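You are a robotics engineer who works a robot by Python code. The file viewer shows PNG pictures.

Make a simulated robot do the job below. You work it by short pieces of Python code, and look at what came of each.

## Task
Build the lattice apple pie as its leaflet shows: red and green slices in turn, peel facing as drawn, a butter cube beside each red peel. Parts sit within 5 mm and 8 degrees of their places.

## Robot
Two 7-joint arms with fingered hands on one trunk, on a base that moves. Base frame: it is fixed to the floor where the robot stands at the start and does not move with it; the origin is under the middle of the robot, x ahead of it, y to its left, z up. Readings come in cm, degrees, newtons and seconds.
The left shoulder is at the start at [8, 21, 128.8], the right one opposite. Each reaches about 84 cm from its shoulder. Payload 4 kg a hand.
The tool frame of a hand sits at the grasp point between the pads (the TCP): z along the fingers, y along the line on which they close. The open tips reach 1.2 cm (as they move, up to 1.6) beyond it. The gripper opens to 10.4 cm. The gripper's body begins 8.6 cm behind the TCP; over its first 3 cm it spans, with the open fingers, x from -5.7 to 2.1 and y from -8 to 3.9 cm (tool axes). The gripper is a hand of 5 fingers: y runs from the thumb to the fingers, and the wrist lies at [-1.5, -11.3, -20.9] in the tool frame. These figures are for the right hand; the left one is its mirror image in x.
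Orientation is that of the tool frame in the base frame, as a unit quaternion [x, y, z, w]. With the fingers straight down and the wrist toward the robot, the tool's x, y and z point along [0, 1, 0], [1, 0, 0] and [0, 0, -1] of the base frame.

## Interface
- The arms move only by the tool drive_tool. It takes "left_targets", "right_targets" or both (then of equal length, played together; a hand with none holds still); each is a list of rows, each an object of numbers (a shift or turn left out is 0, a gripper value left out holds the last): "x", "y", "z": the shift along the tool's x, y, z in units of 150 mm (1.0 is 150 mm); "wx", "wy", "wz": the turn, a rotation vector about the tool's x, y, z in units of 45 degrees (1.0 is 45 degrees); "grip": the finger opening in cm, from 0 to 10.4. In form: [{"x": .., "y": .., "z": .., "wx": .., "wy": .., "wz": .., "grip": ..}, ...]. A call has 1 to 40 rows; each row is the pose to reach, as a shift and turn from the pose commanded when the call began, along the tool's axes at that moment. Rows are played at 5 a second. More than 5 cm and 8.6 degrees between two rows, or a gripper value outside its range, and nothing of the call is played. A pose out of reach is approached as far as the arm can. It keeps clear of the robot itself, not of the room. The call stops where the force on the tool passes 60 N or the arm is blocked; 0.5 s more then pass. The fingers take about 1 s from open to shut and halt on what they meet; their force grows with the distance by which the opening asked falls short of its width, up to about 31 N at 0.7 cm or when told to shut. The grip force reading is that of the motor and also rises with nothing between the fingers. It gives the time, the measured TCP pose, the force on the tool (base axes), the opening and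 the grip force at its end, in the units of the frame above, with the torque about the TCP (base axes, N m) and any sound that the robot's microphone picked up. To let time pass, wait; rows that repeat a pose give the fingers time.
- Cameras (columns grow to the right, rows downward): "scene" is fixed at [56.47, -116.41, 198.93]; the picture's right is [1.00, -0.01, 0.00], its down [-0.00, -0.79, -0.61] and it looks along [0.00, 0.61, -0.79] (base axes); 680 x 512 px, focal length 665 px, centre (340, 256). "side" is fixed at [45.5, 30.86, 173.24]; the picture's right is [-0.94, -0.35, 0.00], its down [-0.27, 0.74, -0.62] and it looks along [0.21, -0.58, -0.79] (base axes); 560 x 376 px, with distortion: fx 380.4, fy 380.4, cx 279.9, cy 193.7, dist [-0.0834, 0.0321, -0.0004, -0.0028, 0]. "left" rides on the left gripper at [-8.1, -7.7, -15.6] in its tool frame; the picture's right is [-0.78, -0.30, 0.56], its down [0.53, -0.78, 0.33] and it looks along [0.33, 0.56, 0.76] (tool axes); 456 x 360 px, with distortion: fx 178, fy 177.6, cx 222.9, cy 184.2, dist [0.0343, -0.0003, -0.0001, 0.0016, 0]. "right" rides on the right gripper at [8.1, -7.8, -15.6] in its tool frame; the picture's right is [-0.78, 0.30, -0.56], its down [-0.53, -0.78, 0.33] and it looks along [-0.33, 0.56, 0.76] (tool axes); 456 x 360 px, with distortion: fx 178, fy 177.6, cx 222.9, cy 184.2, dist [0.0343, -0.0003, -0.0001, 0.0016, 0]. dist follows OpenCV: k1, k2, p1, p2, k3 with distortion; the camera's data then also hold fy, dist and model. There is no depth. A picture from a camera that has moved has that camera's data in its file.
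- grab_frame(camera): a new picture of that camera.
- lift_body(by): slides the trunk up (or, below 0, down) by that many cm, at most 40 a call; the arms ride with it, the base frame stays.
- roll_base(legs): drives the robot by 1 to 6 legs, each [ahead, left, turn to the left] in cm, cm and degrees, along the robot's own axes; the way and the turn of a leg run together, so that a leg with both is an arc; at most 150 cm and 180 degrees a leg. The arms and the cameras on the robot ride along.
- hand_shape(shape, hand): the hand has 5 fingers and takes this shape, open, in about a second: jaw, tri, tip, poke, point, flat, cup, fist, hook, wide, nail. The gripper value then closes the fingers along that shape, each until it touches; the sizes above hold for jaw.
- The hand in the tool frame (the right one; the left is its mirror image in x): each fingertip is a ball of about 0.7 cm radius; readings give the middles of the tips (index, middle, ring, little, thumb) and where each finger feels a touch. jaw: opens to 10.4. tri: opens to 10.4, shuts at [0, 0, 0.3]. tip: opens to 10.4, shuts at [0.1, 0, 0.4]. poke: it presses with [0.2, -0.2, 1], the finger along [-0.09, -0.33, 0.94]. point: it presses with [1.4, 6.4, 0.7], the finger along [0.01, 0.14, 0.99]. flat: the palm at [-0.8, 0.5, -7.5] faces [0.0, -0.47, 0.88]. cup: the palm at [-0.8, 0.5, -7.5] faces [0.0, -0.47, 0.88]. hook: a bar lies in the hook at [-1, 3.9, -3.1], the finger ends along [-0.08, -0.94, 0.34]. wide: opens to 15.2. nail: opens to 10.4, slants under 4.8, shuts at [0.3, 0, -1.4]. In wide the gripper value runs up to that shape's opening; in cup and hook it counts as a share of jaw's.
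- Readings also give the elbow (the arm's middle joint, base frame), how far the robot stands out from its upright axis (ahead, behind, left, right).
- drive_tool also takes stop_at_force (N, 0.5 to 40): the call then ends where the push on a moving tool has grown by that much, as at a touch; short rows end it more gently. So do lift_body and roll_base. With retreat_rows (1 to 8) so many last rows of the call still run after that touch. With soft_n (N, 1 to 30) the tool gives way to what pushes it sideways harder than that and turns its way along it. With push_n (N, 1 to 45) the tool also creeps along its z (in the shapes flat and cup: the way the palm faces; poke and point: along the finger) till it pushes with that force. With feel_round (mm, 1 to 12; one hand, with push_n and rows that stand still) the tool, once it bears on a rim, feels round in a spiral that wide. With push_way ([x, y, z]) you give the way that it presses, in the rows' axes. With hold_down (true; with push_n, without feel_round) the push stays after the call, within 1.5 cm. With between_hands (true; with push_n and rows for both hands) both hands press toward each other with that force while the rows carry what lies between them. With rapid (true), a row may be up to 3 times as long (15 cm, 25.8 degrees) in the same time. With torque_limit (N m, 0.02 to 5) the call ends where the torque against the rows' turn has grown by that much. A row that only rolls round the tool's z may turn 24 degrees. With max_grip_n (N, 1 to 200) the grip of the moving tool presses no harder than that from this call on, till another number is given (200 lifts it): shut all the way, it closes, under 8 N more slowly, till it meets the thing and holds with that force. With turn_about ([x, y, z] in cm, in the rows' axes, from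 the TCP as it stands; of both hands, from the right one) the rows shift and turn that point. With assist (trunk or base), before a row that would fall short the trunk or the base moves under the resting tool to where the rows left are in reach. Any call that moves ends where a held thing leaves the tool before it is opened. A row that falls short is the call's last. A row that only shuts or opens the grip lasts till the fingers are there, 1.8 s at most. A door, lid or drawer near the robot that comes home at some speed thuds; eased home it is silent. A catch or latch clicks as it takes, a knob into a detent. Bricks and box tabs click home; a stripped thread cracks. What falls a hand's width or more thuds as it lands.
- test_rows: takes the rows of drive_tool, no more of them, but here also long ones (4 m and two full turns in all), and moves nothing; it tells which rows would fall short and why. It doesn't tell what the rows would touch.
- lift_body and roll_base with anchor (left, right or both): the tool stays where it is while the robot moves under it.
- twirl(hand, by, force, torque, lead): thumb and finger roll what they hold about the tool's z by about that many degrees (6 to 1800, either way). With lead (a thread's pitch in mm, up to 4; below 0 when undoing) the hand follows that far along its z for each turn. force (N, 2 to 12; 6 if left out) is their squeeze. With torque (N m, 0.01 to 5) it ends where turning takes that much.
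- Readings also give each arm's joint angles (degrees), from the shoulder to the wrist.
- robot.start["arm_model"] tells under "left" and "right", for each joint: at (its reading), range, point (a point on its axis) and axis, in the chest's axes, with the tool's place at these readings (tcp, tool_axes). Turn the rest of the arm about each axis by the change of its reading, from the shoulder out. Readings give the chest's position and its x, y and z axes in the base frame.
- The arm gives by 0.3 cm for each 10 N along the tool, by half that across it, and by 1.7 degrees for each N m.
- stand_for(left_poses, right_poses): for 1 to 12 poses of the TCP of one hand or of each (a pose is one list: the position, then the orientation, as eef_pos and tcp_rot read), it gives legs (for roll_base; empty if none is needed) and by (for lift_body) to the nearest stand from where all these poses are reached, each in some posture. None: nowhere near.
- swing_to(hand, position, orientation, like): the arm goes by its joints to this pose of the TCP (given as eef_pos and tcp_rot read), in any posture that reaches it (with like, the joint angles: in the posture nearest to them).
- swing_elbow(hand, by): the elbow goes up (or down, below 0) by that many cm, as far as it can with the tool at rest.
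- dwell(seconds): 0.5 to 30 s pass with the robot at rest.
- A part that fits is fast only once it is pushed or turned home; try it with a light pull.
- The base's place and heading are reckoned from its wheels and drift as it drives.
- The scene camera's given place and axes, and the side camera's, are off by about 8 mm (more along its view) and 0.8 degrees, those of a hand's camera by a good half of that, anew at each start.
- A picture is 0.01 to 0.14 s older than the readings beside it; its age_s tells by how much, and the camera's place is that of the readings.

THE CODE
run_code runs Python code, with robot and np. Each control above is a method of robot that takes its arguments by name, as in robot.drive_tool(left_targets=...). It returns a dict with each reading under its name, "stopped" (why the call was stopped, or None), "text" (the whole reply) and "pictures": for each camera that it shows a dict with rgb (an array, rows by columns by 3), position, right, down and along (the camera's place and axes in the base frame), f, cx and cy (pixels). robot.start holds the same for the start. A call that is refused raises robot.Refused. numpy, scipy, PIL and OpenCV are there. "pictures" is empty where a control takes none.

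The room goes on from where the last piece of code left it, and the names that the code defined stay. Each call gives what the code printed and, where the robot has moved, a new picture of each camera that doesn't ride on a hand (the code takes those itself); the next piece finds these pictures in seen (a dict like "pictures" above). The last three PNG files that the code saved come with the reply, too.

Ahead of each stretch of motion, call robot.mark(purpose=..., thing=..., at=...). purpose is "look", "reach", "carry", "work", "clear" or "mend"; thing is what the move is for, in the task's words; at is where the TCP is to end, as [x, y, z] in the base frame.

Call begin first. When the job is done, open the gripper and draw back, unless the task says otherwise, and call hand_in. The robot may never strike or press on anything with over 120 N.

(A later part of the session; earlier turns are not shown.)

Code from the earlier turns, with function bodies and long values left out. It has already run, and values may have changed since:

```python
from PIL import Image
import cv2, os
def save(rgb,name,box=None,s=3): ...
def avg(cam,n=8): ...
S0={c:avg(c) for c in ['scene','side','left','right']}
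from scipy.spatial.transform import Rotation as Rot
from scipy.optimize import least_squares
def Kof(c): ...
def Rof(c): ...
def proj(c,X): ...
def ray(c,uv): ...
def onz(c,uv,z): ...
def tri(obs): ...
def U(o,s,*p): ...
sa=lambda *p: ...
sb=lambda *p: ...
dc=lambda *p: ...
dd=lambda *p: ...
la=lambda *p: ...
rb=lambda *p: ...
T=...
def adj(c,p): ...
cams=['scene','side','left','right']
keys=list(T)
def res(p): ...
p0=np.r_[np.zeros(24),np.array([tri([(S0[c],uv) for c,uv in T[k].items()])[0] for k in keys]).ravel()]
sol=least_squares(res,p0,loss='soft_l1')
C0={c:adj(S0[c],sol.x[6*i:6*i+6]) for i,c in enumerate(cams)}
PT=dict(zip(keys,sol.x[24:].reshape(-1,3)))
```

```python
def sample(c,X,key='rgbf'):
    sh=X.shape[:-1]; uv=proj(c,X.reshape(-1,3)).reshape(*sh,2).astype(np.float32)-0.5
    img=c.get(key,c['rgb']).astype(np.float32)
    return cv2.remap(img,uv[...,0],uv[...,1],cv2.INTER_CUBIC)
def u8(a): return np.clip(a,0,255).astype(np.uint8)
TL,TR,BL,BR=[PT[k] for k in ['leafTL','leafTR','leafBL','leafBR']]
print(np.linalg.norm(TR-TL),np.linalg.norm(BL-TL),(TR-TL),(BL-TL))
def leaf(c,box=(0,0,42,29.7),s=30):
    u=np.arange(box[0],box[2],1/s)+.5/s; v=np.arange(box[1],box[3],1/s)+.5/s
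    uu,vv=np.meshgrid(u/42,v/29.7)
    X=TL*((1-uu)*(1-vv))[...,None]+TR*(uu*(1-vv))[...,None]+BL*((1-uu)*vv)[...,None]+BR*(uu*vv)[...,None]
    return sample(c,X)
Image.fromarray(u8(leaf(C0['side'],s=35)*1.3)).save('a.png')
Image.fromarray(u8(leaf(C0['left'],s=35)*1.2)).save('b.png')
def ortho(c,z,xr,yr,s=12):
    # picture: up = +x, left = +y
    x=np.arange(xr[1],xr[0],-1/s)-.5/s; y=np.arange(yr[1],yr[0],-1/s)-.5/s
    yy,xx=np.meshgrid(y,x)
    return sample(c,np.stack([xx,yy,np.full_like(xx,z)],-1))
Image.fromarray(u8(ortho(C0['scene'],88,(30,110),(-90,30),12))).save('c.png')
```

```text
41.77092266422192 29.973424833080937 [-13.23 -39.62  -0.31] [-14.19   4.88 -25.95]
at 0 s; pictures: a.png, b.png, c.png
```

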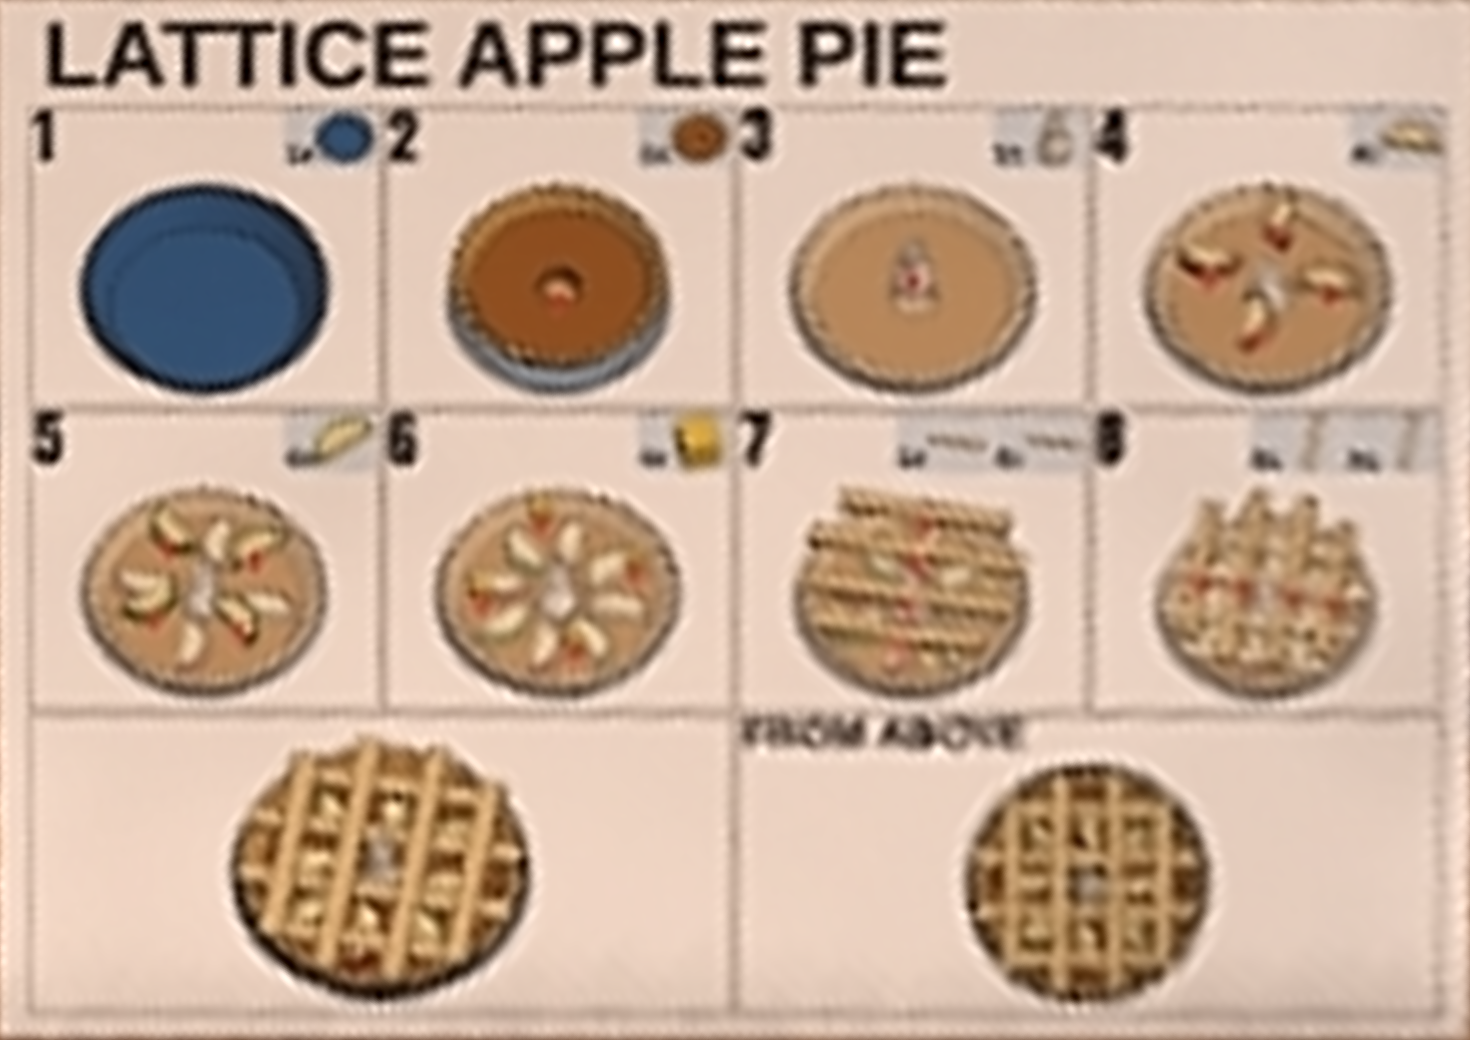

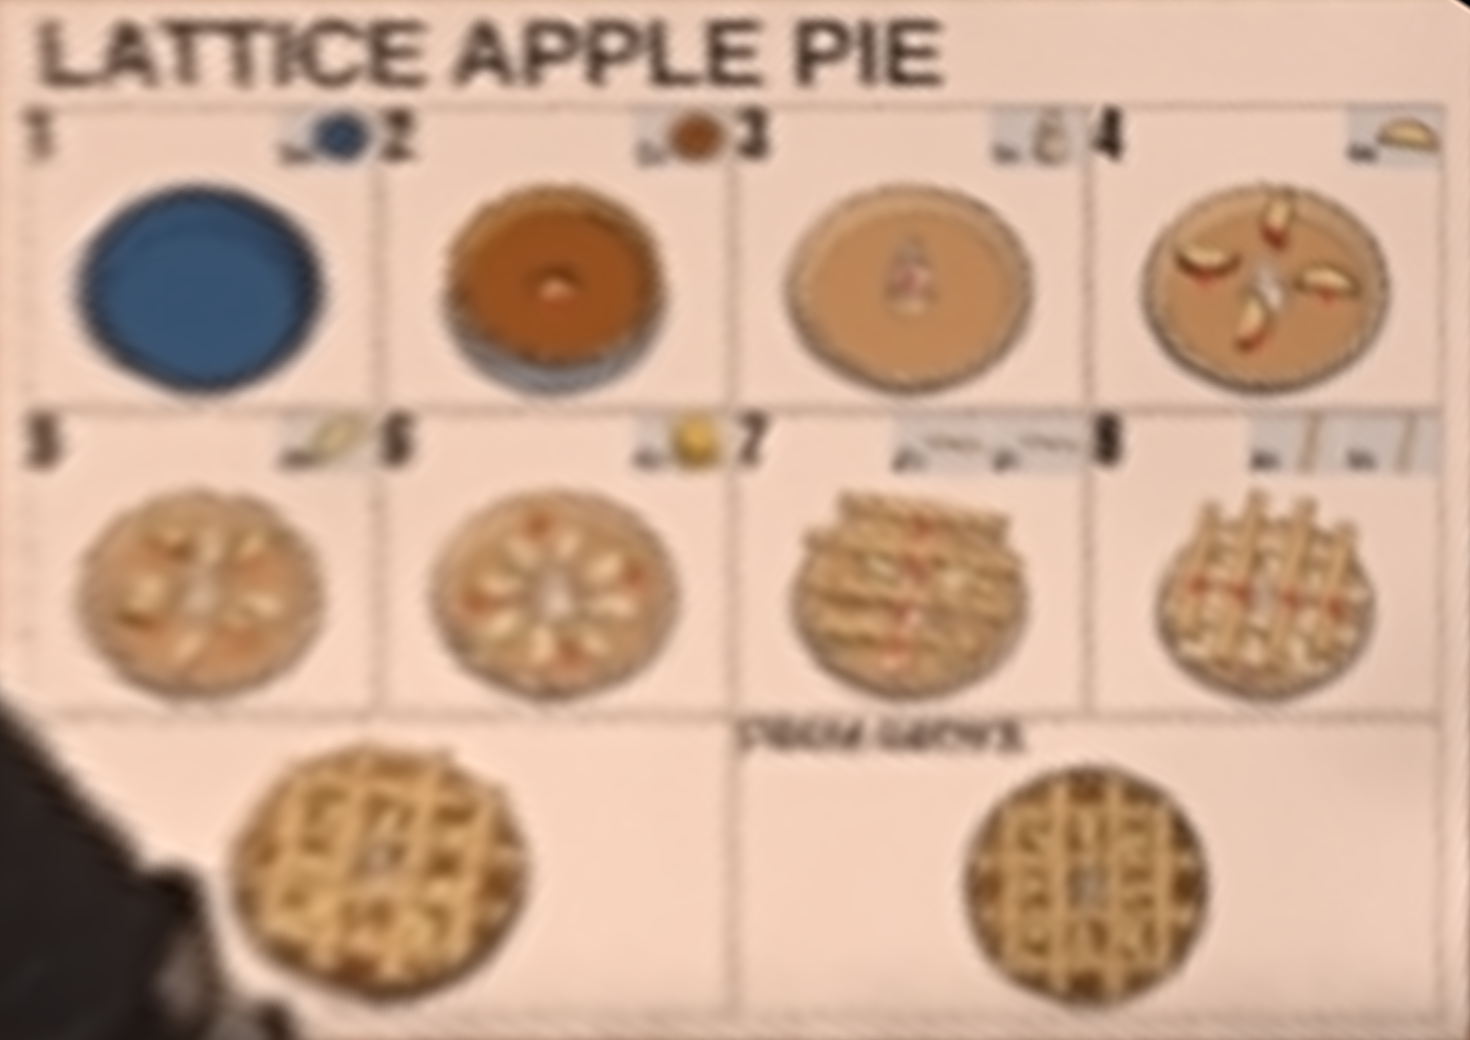

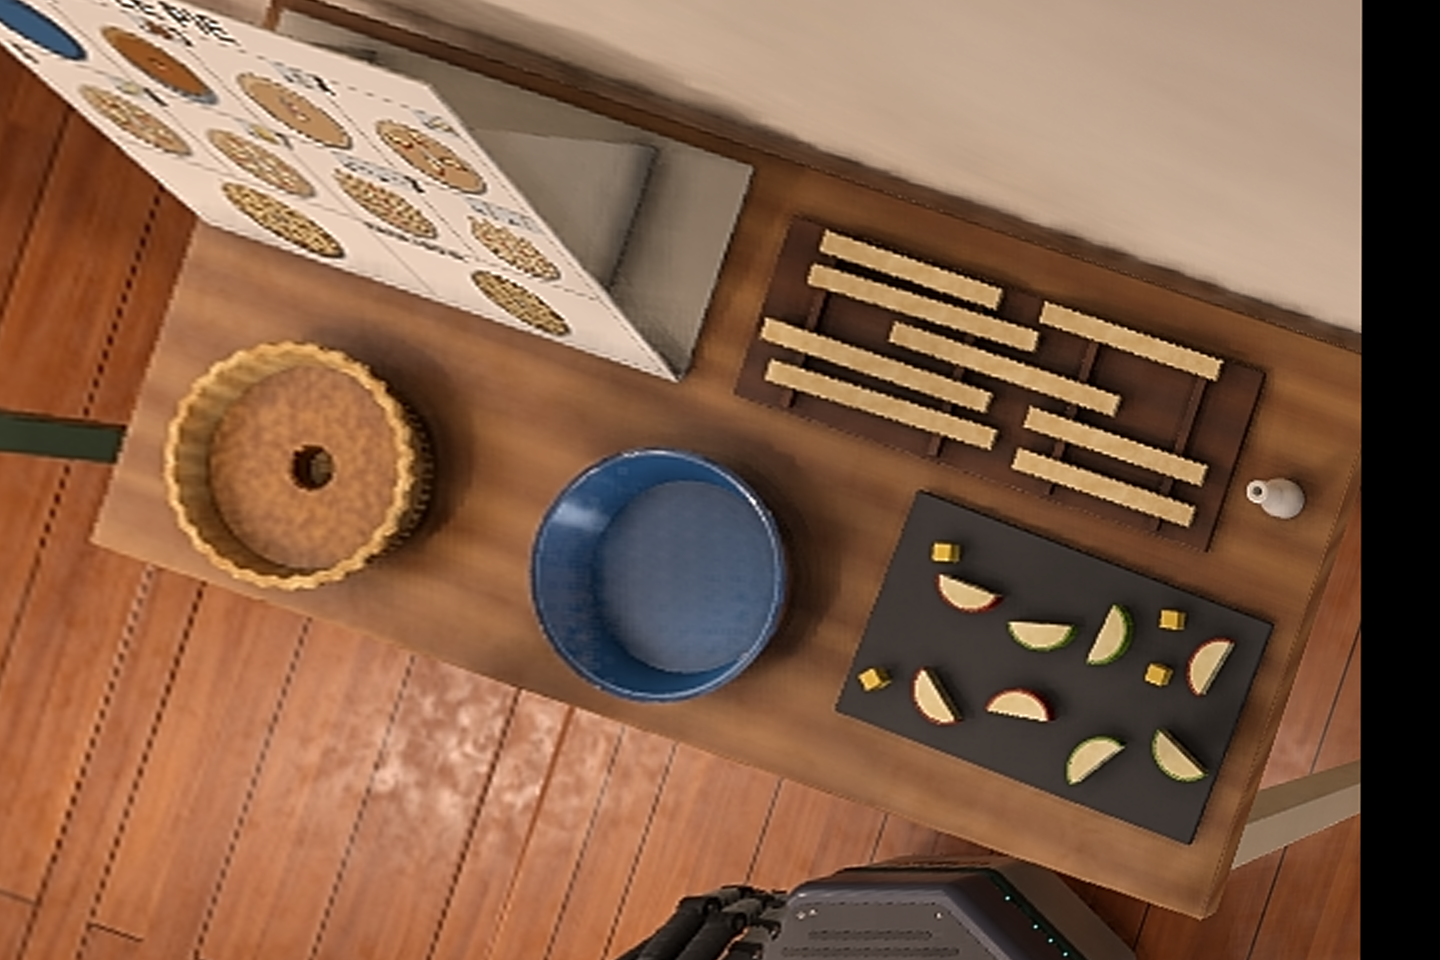

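```python
import time
from scipy import ndimage as ndi
th=np.arctan2(*((PT['leafBL']-PT['leafBR'])[:2]))
print('table angle',np.degrees(th), [np.degrees(np.arctan2(*((PT[a]-PT[b])[:2]))) for a,b in [('slateB','slateC'),('boardB','boardC'),('boardA','boardD'),('leafTL','leafTR')]])
def circ(c,r,n=180):
    a=np.linspace(0,2*np.pi,n,endpoint=False); return np.array(c)+r*np.stack([np.cos(a),np.sin(a),0*a],1)
def overlay(c,curves,box,s,name=None,cols=None,gain=1):
    im=np.array(Image.fromarray(u8(c.get('rgbf',c['rgb'])*gain)).crop(box).resize((int((box[2]-box[0])*s),int((box[3]-box[1])*s)),Image.BICUBIC))
    for i,X in enumerate(curves):
        uv=(proj(c,X)-box[:2])*s-.5
        col=(cols or [(0,255,0),(255,0,255),(0,255,255),(255,0,0)])[i%(len(cols) if cols else 4)]
        for p in uv:
            if np.all(np.abs(p)<1e4): cv2.circle(im,(int(round(p[0])),int(round(p[1]))),1,col,-1)
    if name: Image.fromarray(im).save(name)
    return im
# manual edge points
dish_rim={'scene':[sb(45,810),sb(437,820),sb(235,668),sb(245,975),sb(100,712),sb(380,718),sb(390,918),sb(105,922)],
 'left':[la(658,680),la(1178,655),la(920,483),la(900,845),la(1100,545),la(740,550),la(1090,790),la(740,808)],
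 'right':[rb(84,290),rb(487,415),rb(190,200),rb(370,513),rb(380,263),rb(200,458)],
 'side':[dc(456,545),dc(769,560),dc(610,685),dc(500,645),dc(730,640)]}
dish_floor={'scene':[sb(90,850),sb(388,850),sb(235,742)],'left':[la(710,680),la(1078,675),la(890,555),la(890,808)],'right':[rb(146,340),rb(439,430),rb(240,282),rb(350,312)]}
crust_rim={'scene':[sb(209,430),sb(549,435),sb(380,315),sb(375,553)],'side':[dd(631,835),dd(991,825),dd(820,665),dd(800,1008),dd(690,712),dd(935,950),dd(690,962),dd(935,705)],'left':[la(266,825),la(499,780),la(400,673),la(365,935)]}
crust_fill={'scene':[sb(240,440),sb(519,445),sb(380,353)],'side':[dd(670,840),dd(961,835),dd(820,704),dd(815,979)],'left':[la(290,820),la(481,790),la(405,705),la(370,911)]}
hole={'scene':[sb(346,449),sb(409,449),sb(378,428),sb(378,470)],'side':[dd(785,840),dd(848,838),dd(817,810),dd(816,868)],'left':[la(362,803),la(402,800),la(383,780),la(381,825)]}
def fitc(obs,p0,C=None):
    C=C or C0
    def r(p): return np.concatenate([np.linalg.norm(onz(C[c],uv,p[2])[:,:2]-p[:2],axis=1)-p[3] for c,uv in obs.items()])
    s=least_squares(r,p0); return s.x,np.std(s.fun)
F={}
for n,o,p in [('dish_rim',dish_rim,[61,-26,90,10]),('dish_floor',dish_floor,[61,-26,87,8]),('crust_rim',crust_rim,[71,4,90,10]),('crust_fill',crust_fill,[71,4,88,8]),('hole',hole,[71,4,88,2])]:
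    F[n],e=fitc(o,p); print(n,F[n],e)
cv=[circ(F[n][:3],F[n][3]) for n in F]
overlay(C0['scene'],cv,(300,100,450,285),6,'a.png')
overlay(C0['side'],cv,(160,180,340,360),6,'b.png')
save(S0['scene']['rgb'],'c.png',(380,440,430,495),16)
```

```text
table angle 18.606295712974738 [np.float64(20.504390328492025), np.float64(18.450223352941073), np.float64(18.485393703517428), np.float64(18.46648399998241)]
dish_rim [ 61.94 -26.08  89.62  10.48] 0.20270116578811626
dish_floor [ 62.01 -26.23  86.65   8.03] 0.16311352757074374
crust_rim [71.06  3.88 89.78 10.27] 0.20838987407010298
crust_fill [71.01  4.09 88.43  8.38] 0.18841528268015
hole [71.01  4.05 87.99  1.84] 0.0670813440242868
at 0 s; pictures: a.png, b.png, c.png
```

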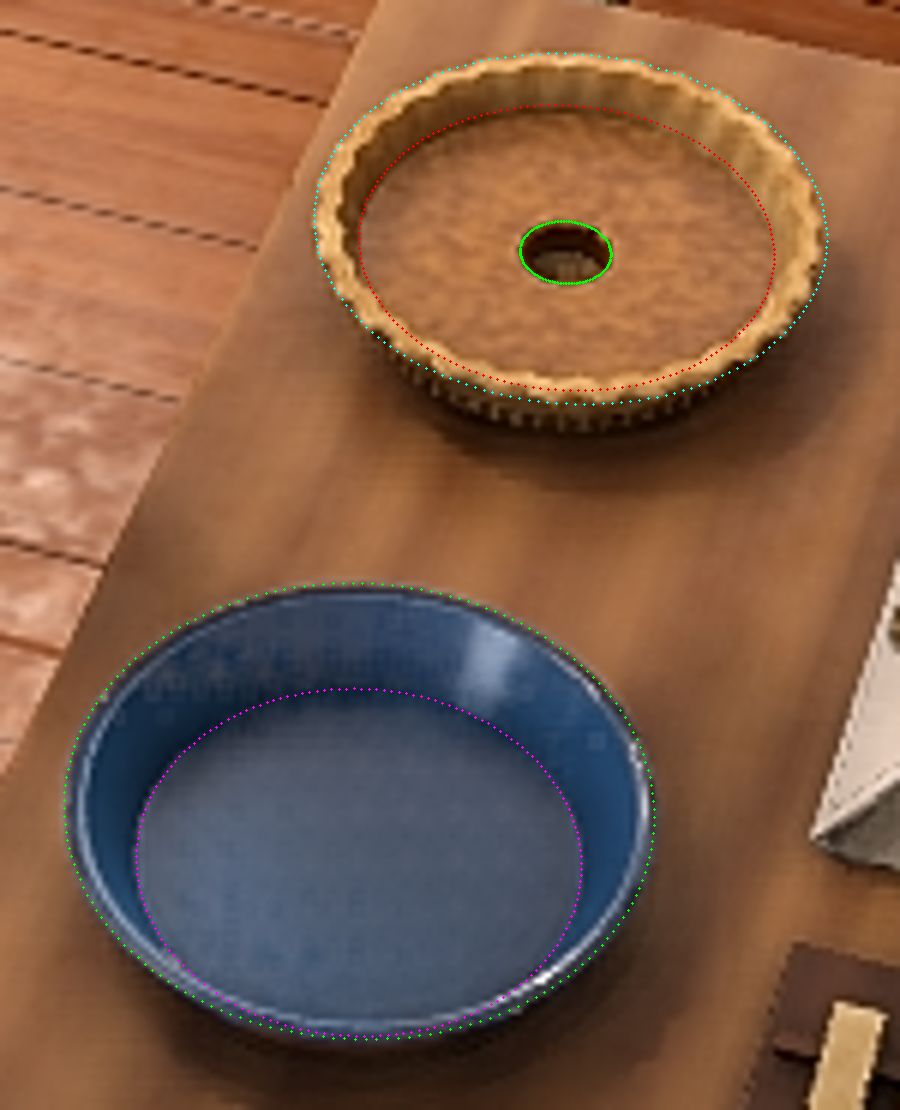

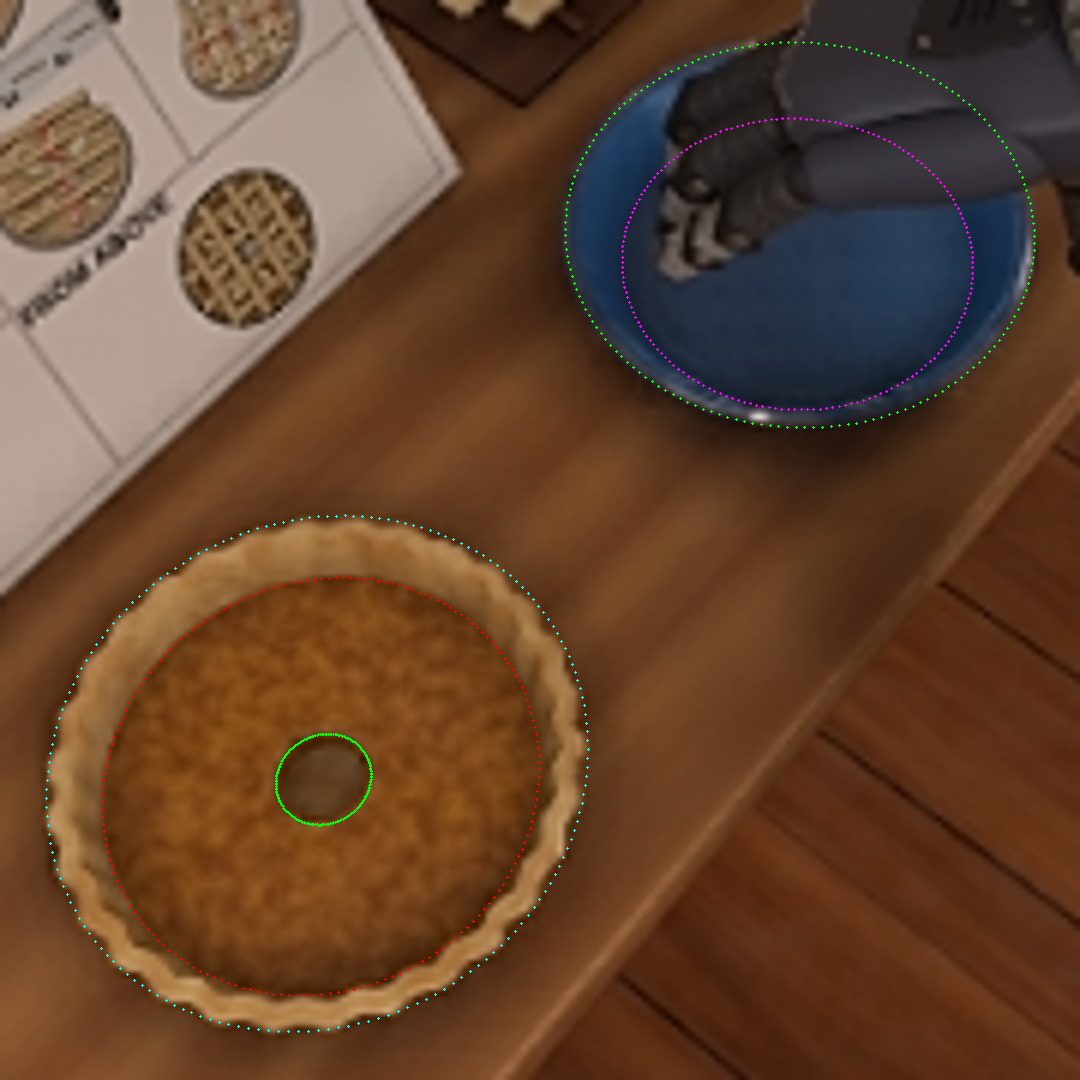

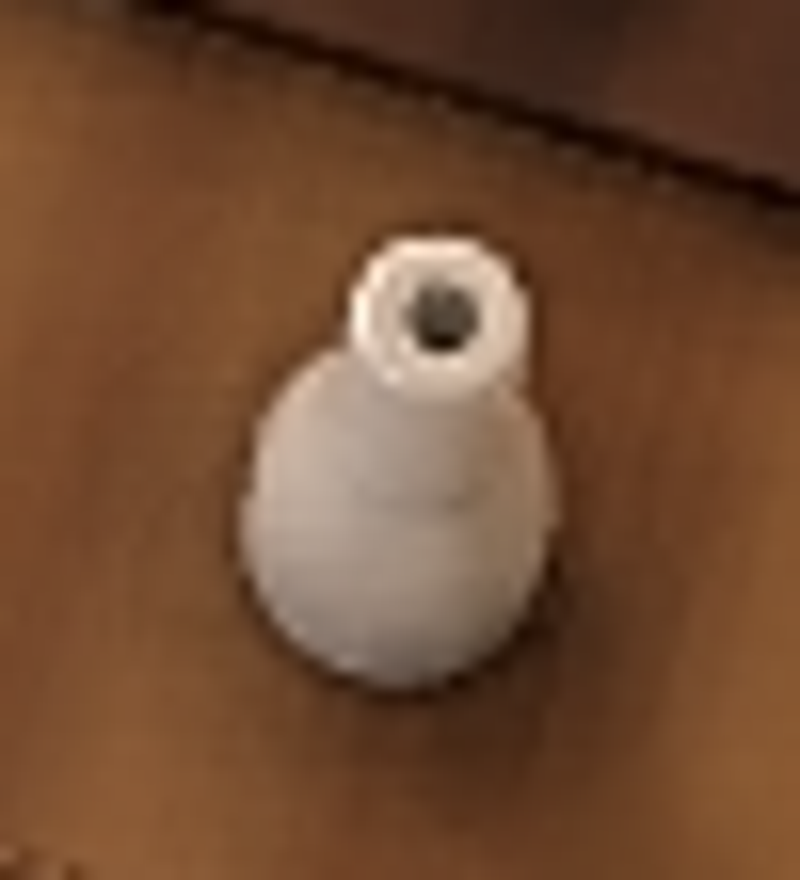

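```python
AM=robot.start['arm_model']
ang=np.radians(-18.5); Uv=np.array([np.cos(ang),np.sin(ang),0]); Vv=np.array([-np.sin(ang),np.cos(ang),0]); Zv=np.array([0,0,1.])
def uv(p): p=np.array(p,float); return np.array([p[:2]@Uv[:2],p[:2]@Vv[:2]])
def W(u,v,z): return u*Uv+v*Vv+z*Zv
def rodr(a,t):
    K=np.array([[0,-a[2],a[1]],[a[2],0,-a[0]],[-a[1],a[0],0]]); return np.eye(3)+np.sin(t)*K+(1-np.cos(t))*K@K
ARM={}
for h in AM:
    m=AM[h]; ax=np.array(m['axis']); ax/=np.linalg.norm(ax,axis=1,keepdims=True)
    ARM[h]=dict(q0=np.array(m['at']),pt=np.array(m['point']),ax=ax,tcp=np.array(m['tcp']),R=np.array(m['tool_axes']).T,lim=np.array(m['range']))
def fk(h,q,full=False):
    m=ARM[h]; R=np.eye(3); t=np.zeros(3); P=[];A=[]
    for i in range(7):
        P.append(R@m['pt'][i]+t); A.append(R@m['ax'][i])
        Ri=rodr(m['ax'][i],np.radians(q[i]-m['q0'][i])); ti=m['pt'][i]-Ri@m['pt'][i]
        t=R@ti+t; R=R@Ri
    p=R@m['tcp']+t; Rt=R@m['R']
    return (p,Rt,np.array(P),np.array(A)) if full else (p,Rt)
def ik(h,p,Rt,q,iters=60,margin=2):
    q=np.array(q,float); lim=ARM[h]['lim']+[margin,-margin]; mid=lim.mean(1); half=(lim[:,1]-lim[:,0])/2
    for it in range(iters):
        pp,R,P,A=fk(h,q,True)
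        e=np.r_[p-pp,20*Rot.from_matrix(Rt@R.T).as_rotvec()]
        if np.linalg.norm(e)<0.03 and it>3: break
        J=np.vstack([np.cross(A,pp-P).T,20*A.T])
        free=np.ones(7)
        for _ in range(3):
            Jf=J*free; Jp=Jf.T@np.linalg.inv(Jf@Jf.T+1.0*np.eye(6))
            g=-0.1*((q-mid)/half)**7*free
            dq=np.degrees(Jp@e+(np.eye(7)-Jp@Jf)@g*(it<iters-15))
            bad=((q+dq>lim[:,1])&(q>=lim[:,1]-1e-6))|((q+dq<lim[:,0])&(q<=lim[:,0]+1e-6))
            if not (bad&(free>0)).any(): break
            free[bad]=0
        dq*=min(1,15/max(1e-9,np.abs(dq).max())); q=np.clip(q+dq,lim[:,0],lim[:,1])
    pp,R=fk(h,q); e=np.r_[p-pp,20*Rot.from_matrix(Rt@R.T).as_rotvec()]
    return q,np.linalg.norm(e)
def Rdown(yaw,tilt=0,roll=0):
    # yaw: heading of the tool's y axis (deg)
    a=np.radians(yaw); y=np.array([np.cos(a),np.sin(a),0]); z=np.array([0,0,-1.]); x=np.cross(y,z)
    return np.stack([x,y,z],1)@Rot.from_euler('xy',[tilt,roll],degrees=True).as_matrix()
def yawrange(h,p):
    # p in chest frame
    y0=30 if h=='right' else -30
    q,e=ik(h,p,Rdown(y0),ARM[h]['q0'],150)
    if e>.3: return None
    out=[]
    for sg in(-1,1):
        qq=q.copy(); y=y0
        while abs(y-y0)<200:
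            q2,e=ik(h,p,Rdown(y+sg*10),qq)
            if e>.3: break
            y+=sg*10; qq=q2
        out.append(y)
    return out
items={'dish':(67.0,-5.1,89),'slate_fl':(64,-24,87),'slate_fr':(64,-49,87),'slate_br':(76,-49,87),'slate_bl':(76,-25,87),'strip_bl':(97.5,-16,88),'strip_br':(97.5,-35,88),'funnel':(89.3,-50.6,91),'crustR':(66.1,16.3,90),'crustL':(66.1,36.3,90)}
t0=time.time()
for u0,v0,z0 in [(22,-8,128.7),(28,-8,128.7),(28,-8,138),(22,-8,138),(28,0,135)]:
    print(u0,v0,z0)
    for h in['right','left']:
        print('  ',h,{k:yawrange(h,np.array(p)-[u0,v0,z0]) for k,p in items.items() if h=='right' or k in('dish','crustL','slate_fl','strip_bl')})
print(time.time()-t0)
```

```text
22 -8 128.7
   right {'dish': [-140, 210], 'slate_fl': [-90, 220], 'slate_fr': [-170, 160], 'slate_br': [-140, 80], 'slate_bl': [-150, 140], 'strip_bl': None, 'strip_br': None, 'funnel': None, 'crustR': [-30, 120], 'crustL': None}
   left {'dish': [-220, 160], 'slate_fl': [-150, 70], 'strip_bl': None, 'crustL': [-150, 170]}
28 -8 128.7
   right {'dish': [-110, 90], 'slate_fl': [-120, 230], 'slate_fr': [-170, 180], 'slate_br': [-170, 140], 'slate_bl': [-170, 200], 'strip_bl': [-40, 50], 'strip_br': [-70, 40], 'funnel': [-110, 50], 'crustR': [-50, 140], 'crustL': None}
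   left {'dish': [-230, 170], 'slate_fl': [-190, 100], 'strip_bl': None, 'crustL': [-170, 170]}
28 -8 138
   right {'dish': [-90, 80], 'slate_fl': [-110, 230], 'slate_fr': [-170, 160], 'slate_br': [-150, 80], 'slate_bl': [-160, 170], 'strip_bl': None, 'strip_br': None, 'funnel': [-90, 30], 'crustR': [-20, 80], 'crustL': None}
   left {'dish': [-230, 160], 'slate_fl': [-150, 60], 'strip_bl': None, 'crustL': [-150, 170]}
22 -8 138
   right {'dish': [-60, 50], 'slate_fl': [-80, 210], 'slate_fr': [-170, 140], 'slate_br': [-120, 60], 'slate_bl': [-110, 110], 'strip_bl': None, 'strip_br': None, 'funnel': None, 'crustR': [0, 50], 'crustL': None}
   left {'dish': [-190, 140], 'slate_fl': [-130, 50], 'strip_bl': None, 'crustL': [-110, 170]}
28 0 135
   right {'dish': [-110, 230], 'slate_fl': [-110, 230], 'slate_fr': [-170, 140], 'slate_br': [-150, 60], 'slate_bl': [-170, 170], 'strip_bl': [-40, 40], 'strip_br': None, 'funnel': None, 'crustR': [-60, 100], 'crustL': None}
   left {'dish': [-220, 140], 'slate_fl': [-130, 30], 'strip_bl': None, 'crustL': [-190, 170]}
12.61080813407898
at 0 s; pictures: none, as the robot has not moved
```

```python
# hand-camera mount from the start readings
def pose(r,h): return np.array(r[h+'_eef_pos'],float),Rot.from_quat(r[h+'_tcp_rot']).as_matrix()
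MT={}
for h in['left','right']:
    p,R=pose(robot.start,h); c=S0[h]
    MT[h]=(R.T@(c['position']-p),R.T@Rof(c)); print(h,MT[h][0],MT[h][1].T)
def hcam(h,p,R):
    c={k:S0[h][k] for k in('f','fy','cx','cy','dist')}
    c['position']=p+R@MT[h][0]; c['right'],c['down'],c['along']=(R@MT[h][1]).T; return c
def LP(a,b): return TL+(TR-TL)*a/42+(BL-TL)*b/29.7
ln=np.cross(BL-TL,TR-TL); ln/=np.linalg.norm(ln); print('normal',ln)
hp=np.array([[x,y,z] for x in(-2.4,4) for y,z in[(3.5,1.1),(-3.5,1.1),(5.5,-4),(5.5,-9),(-6.8,-8)]]+[[5.8,5.5,-2],[5.8,5.5,-9]]+[[-8.1+a,-7.7+b,-15.6+c] for a in(-2.5,2.5) for b in(-2.5,2.5) for c in(-2.5,2.5)])
from matplotlib.path import Path
```

```text
left [ -8.02  -7.8  -15.58] [[-0.77 -0.3   0.56]
 [ 0.54 -0.78  0.33]
 [ 0.34  0.56  0.76]]
right [  8.23  -7.82 -15.59] [[-0.78  0.3  -0.56]
 [-0.53 -0.78  0.33]
 [-0.34  0.55  0.76]]
normal [-0.82  0.27  0.5 ]
Traceback (most recent call last):
  File "code8", line 14, in <module>
    from matplotlib.path import Path
ModuleNotFoundError: No module named 'matplotlib'
at 0 s; pictures: none, as the robot has not moved
```

```python
save(S0['scene']['rgb'],'a.png',(420,100,620,512),3)
save(S0['side']['rgb'],'b.png',(250,0,560,200),4)
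save(S0['right']['rgb'],'c.png',(170,200,400,360),5)
```

```text
at 0 s; pictures: a.png, b.png, c.png
```

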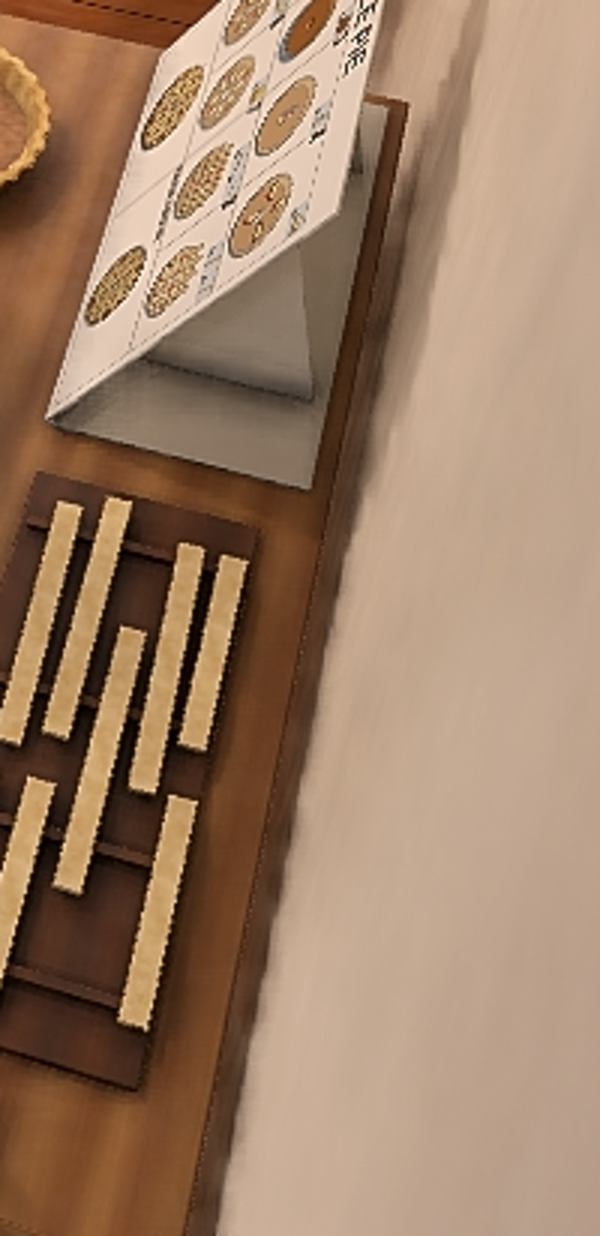

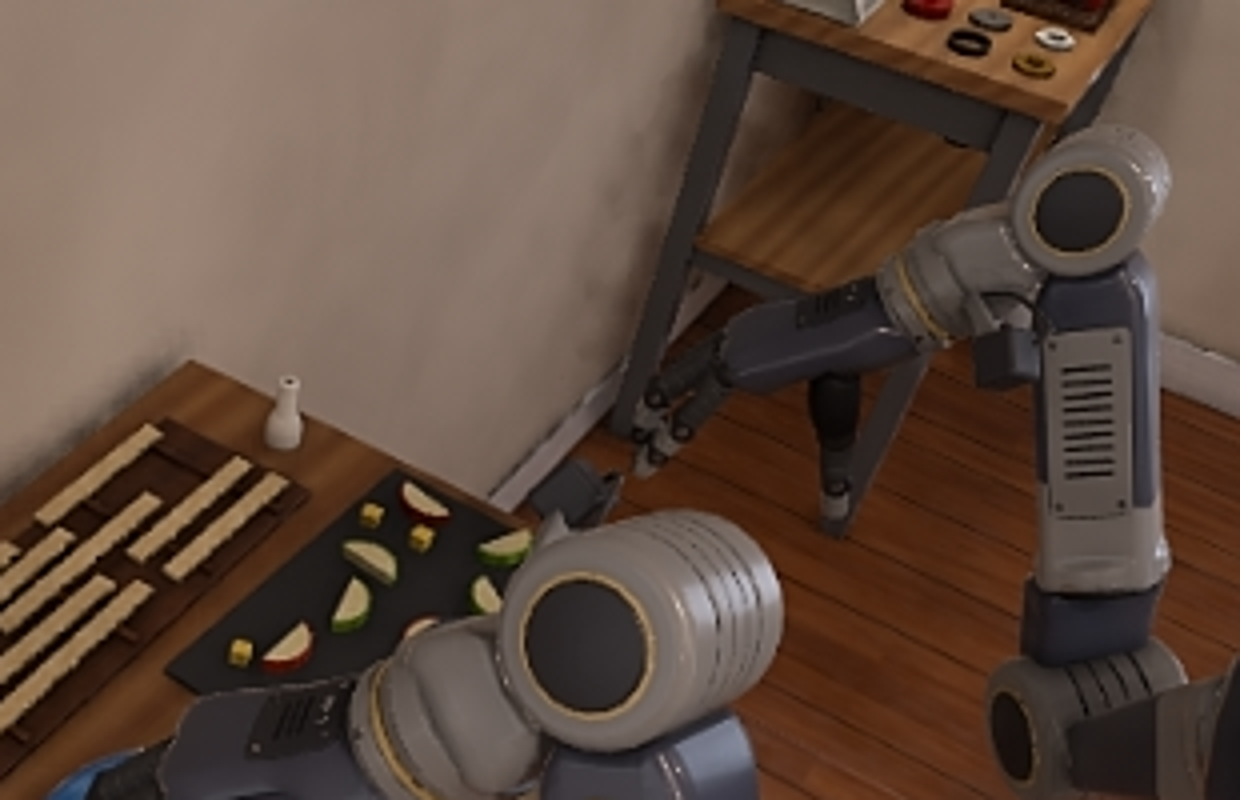

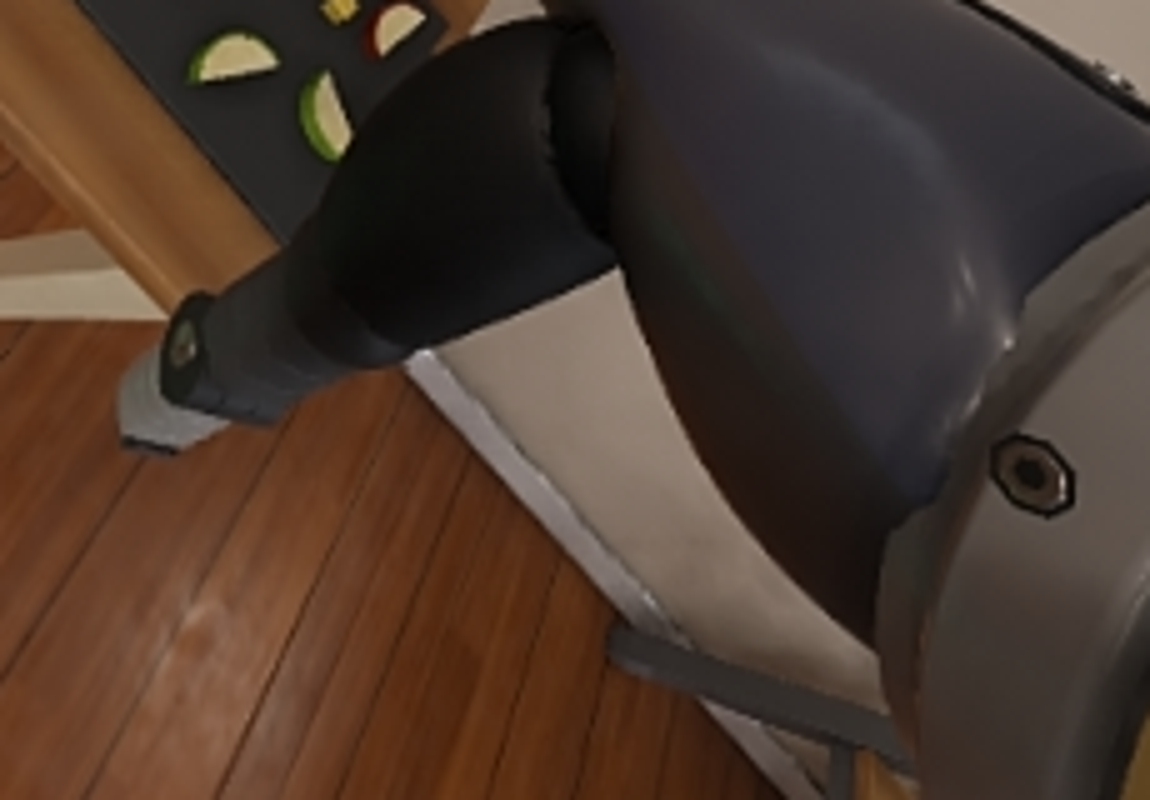

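```python
print('wall(skirting foot)',[uv(p) for p in onz(C0['right'],[U((170,200),5,403,372),U((170,200),5,620,615),U((170,200),5,790,797)],0)],[uv(p) for p in onz(C0['side'],[U((250,0),4,512,512),U((250,0),4,610,412)],0)])
print('table corners',[uv(p) for p in onz(C0['scene'],[U((420,100),3,408,103),U((420,100),3,186,1235),sb(266,254)],86.2)],[uv(p) for p in onz(C0['side'],[U((250,0),4,191,360)],86.2)])
print('other table leg',uv(onz(C0['side'],[U((250,0),4,833,535)],0)[0]))
from scipy.optimize import minimize
hm=np.zeros((360,456),np.uint8)
cv2.fillPoly(hm,[np.array([(0,232),(30,228),(120,172),(160,145),(185,148),(232,180),(245,225),(240,270),(170,265),(105,335),(105,360),(0,360)])],1)
free=1-hm; free[:4]=0; free[-2:]=0; free[:,:2]=0; free[:,-2:]=0
sd=ndi.distance_transform_edt(free)-ndi.distance_transform_edt(1-free)
def sdf(uvs):
    c=np.clip(uvs,[0,0],[455,359]); return ndi.map_coordinates(sd,[c[:,1],c[:,0]],order=1)-np.linalg.norm(uvs-c,axis=1)
panels={'4':(36.2,8.2),'5':(5.8,17),'6':(16,17),'7':(26,17),'8':(36.2,17),'fin':(11,25),'top':(31.1,25.3)}
def lookscore(p,R,names,verbose=False):
    c=hcam('left',p,R); pen=0; rs=[]
    for n in names:
        a,b=panels[n]; ring=np.array([LP(a+3.7*np.cos(t),b+3.6*np.sin(t)) for t in np.arange(8)*np.pi/4])
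        if ((ring-c['position'])@c['along']).min()<3: return 1e3
        q=proj(c,ring); pen+=np.maximum(0,8-sdf(q)).sum()*.05
        J=np.stack([(q[0]-q[4])/7.4,(q[2]-q[6])/7.2]); rs.append(np.linalg.svd(J)[1][1])
    X=p+hp@R.T
    d=(X-TL)@ln; pen+=np.maximum(0,3.0-d).sum()*3+np.maximum(0,94-X[:,2]).sum()*3
    if verbose: print(dict(zip(names,np.round(rs,1))),'clear',d.min(),X[:,2].min(),'pen',pen)
    return pen-np.mean(np.array(rs)**-2)**-.5
stand=np.array([30,-8,128.7]); Rb=np.stack([Uv,Vv,Zv],1)
def tochest(p,R): return Rb.T@p-stand,Rb.T@R
for names in(['5','6','fin'],['7','top','8'],['4','5','6','7','top','fin'],['6','7','top']):
  for lam in (0.0005,0.003):
    best=None
    for y0 in(0,40,70):
        def f(x): return lookscore(W(*x[:3]),Rdown(-18.5+x[3],x[4],x[5]),names)+lam*(x[4]**2+x[5]**2+.3*x[3]**2)
        a,b=np.mean([panels[n] for n in names],0)
        s=minimize(f,[78,42-a+8,100,y0,0,0],method='Powell',options=dict(maxiter=12,xtol=.05))
        s=minimize(f,s.x,method='Nelder-Mead',options=dict(maxfev=1200))
        if best is None or s.fun<best.fun: best=s
    x=best.x; p,R=W(*x[:3]),Rdown(-18.5+x[3],x[4],x[5]); print(names,x); lookscore(p,R,names,True)
    print('   ik',ik('left',*tochest(p,R),ARM['left']['q0'],200))
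```

```text
wall(skirting foot) [array([ 102.62, -125.38]), array([ 102.29, -186.04]), array([ 103.27, -235.82])] [array([ 102.74, -152.09]), array([ 102.11, -188.05])]
table corners [array([103.25,  43.97]), array([103.11, -52.89]), array([53.75, 43.92])] [array([102.49, -54.6 ])]
other table leg [  56.6  -182.72]
['5', '6', 'fin'] [ 82.77  45.78  99.39   2.17 -27.82   9.02]
{'5': np.float64(8.7), '6': np.float64(11.4), 'fin': np.float64(10.3)} clear 3.0000001898761557 96.44014251834152 pen 1.8429452097734613e-08
   ik (array([ 44.71,  28.3 ,   9.14,  80.39,  44.02, -63.53, -61.82]), np.float64(0.0010320527338543216))
['5', '6', 'fin'] [80.67 42.34 97.37 16.   -9.27  1.53]
{'5': np.float64(8.9), '6': np.float64(12.2), 'fin': np.float64(8.0)} clear 3.0000000000544857 95.65626835358592 pen 0.0
   ik (array([ 30.  ,  29.44,  17.12,  87.19,  13.7 , -74.79, -31.52]), np.float64(0.0023311482173248147))
['7', 'top', '8'] [ 80.72  23.02  98.47  14.1  -21.63   6.98]
{'7': np.float64(8.5), 'top': np.float64(9.1), '8': np.float64(12.1)} clear 3.873978784246983 95.8817678791608 pen 0.0
   ik (array([ 21.58,   3.61, -10.81, 112.86,  -7.29, -58.1 ,   0.08]), np.float64(0.007664027102144149))
['7', 'top', '8'] [ 81.33  23.84  98.04  10.22 -10.61   1.69]
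{'7': np.float64(8.8), 'top': np.float64(8.1), '8': np.float64(11.6)} clear 3.000468909393134 96.2419499892377 pen 0.0
   ik (array([ 20.21,  14.3 ,  -3.39, 107.23,   4.43, -74.08,  -6.47]), np.float64(0.017163345512039622))
['4', '5', '6', '7', 'top', 'fin'] [ 69.05  35.53 111.24   5.29 -24.43  -0.03]
{'4': np.float64(6.5), '5': np.float64(4.2), '6': np.float64(4.8), '7': np.float64(5.5), 'top': np.float64(5.9), 'fin': np.float64(4.4)} clear 20.80961684295809 108.78846672765502 pen 0.0
   ik (array([  19.4 ,   30.45,   48.61,  122.38,   32.38, -108.25,  -44.65]), np.float64(0.021452808107232865))
['4', '5', '6', '7', 'top', 'fin'] [ 89.25  29.98 112.71 -18.95 -17.58  -1.43]
{'4': np.float64(7.2), '5': np.float64(6.3), '6': np.float64(6.5), '7': np.float64(6.7), 'top': np.float64(6.7), 'fin': np.float64(6.3)} clear 2.999999999952112 110.5098571613169 pen 0.028339162706627088
   ik (array([ 33.87,  50.46,  -0.01,  80.29,  41.02, -90.88, -35.99]), np.float64(0.001474068734555385))
['6', '7', 'top'] [79.83 30.46 95.4   4.19 -3.35  0.3 ]
{'6': np.float64(8.5), '7': np.float64(10.5), 'top': np.float64(9.1)} clear 3.0000018614199644 94.08765937888073 pen 0.0
   ik (array([ 24.76,  20.86,   7.84,  96.91,  15.24, -81.47, -26.29]), np.float64(0.0006413724534464603))
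['6', '7', 'top'] [79.8  30.52 95.34  4.29 -3.4  -0.23]
{'6': np.float64(8.5), '7': np.float64(10.5), 'top': np.float64(9.1)} clear 2.99999996659041 94.01479626185154 pen 1.0022877061643953e-07
   ik (array([ 24.98,  20.87,   8.03,  96.7 ,  15.75, -81.49, -26.34]), np.float64(0.0006232536280424686))
at 0 s; pictures: none, as the robot has not moved
```

```python
tg=W(30,-8,0)[:2]-np.array([-0.18,0.02]); t=np.radians(-18.6)
d=np.array([[np.cos(t/2),np.sin(t/2)],[-np.sin(t/2),np.cos(t/2)]])@tg*(t/2)/np.sin(t/2)
print(d)
robot.mark(purpose='reach',thing='pie crust',at=[float(a) for a in W(66.1,36.3,89.6)])
r=robot.roll_base(legs=[[float(d[0]),float(d[1]),-18.6]])
print(r['text']); last=r
S1={c:avg(c) for c in ['scene','side','left','right']}
save(S1['left']['rgb'],'a.png',None,3); save(S1['right']['rgb'],'b.png',None,3)
```

```text
[ 28.64 -12.74]
t: 2.9
left_eef_pos: [74.9, -40.39, 119.24]
left_tcp_rot: [0.811, 0.584, 0.0, -0.002]
left_force: [-0.2, -0.5, -1.4]
left_ft_torque: [-0.01, -0.01, -0.02]
left_opening: 10.37
left_gripper_force: 0.0
left_shape: jaw
left_fingertips: [[-0.54, 5.78, 0.28], [1.13, 5.95, 0.47], [2.81, 6.02, -0.01], [4.23, 5.72, -1.9], [0.08, -5.9, 0.27]]
left_joint angles: [-24.2, 67.9, -21.0, 79.5, -2.5, -115.5, 36.0]
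left_elbow: [61.36, -17.89, 115.66]
right_eef_pos: [43.17, -75.72, 112.85]
right_tcp_rot: [0.811, 0.585, 0.0, -0.002]
right_force: [0.3, -0.2, -0.2]
right_ft_torque: [0.01, -0.02, 0.01]
right_opening: 10.36
right_gripper_force: 0.1
right_shape: jaw
right_fingertips: [[0.59, 5.81, 0.29], [-1.09, 5.9, 0.36], [-2.71, 5.88, 0.06], [-4.22, 5.74, -1.91], [0.05, -5.96, 0.21]]
right_joint angles: [80.8, 48.9, -20.7, 103.9, 55.7, -115.4, -23.2]
right_elbow: [23.48, -60.78, 107.4]
trunk travel left (down, up): [-66.3, 17.7]
robot x, y, heading: [26.66, -17.53, -18.5]
stands out: [60.4, 27.0, 29.3, 56.2]
chest position: [26.9, -17.89, 128.89]
chest axes: [[0.9483, -0.3173, -0.0026], [0.3173, 0.9483, 0.002], [0.0018, -0.0027, 1.0]]
at 3 s; pictures: scene, side, a.png, b.png
```

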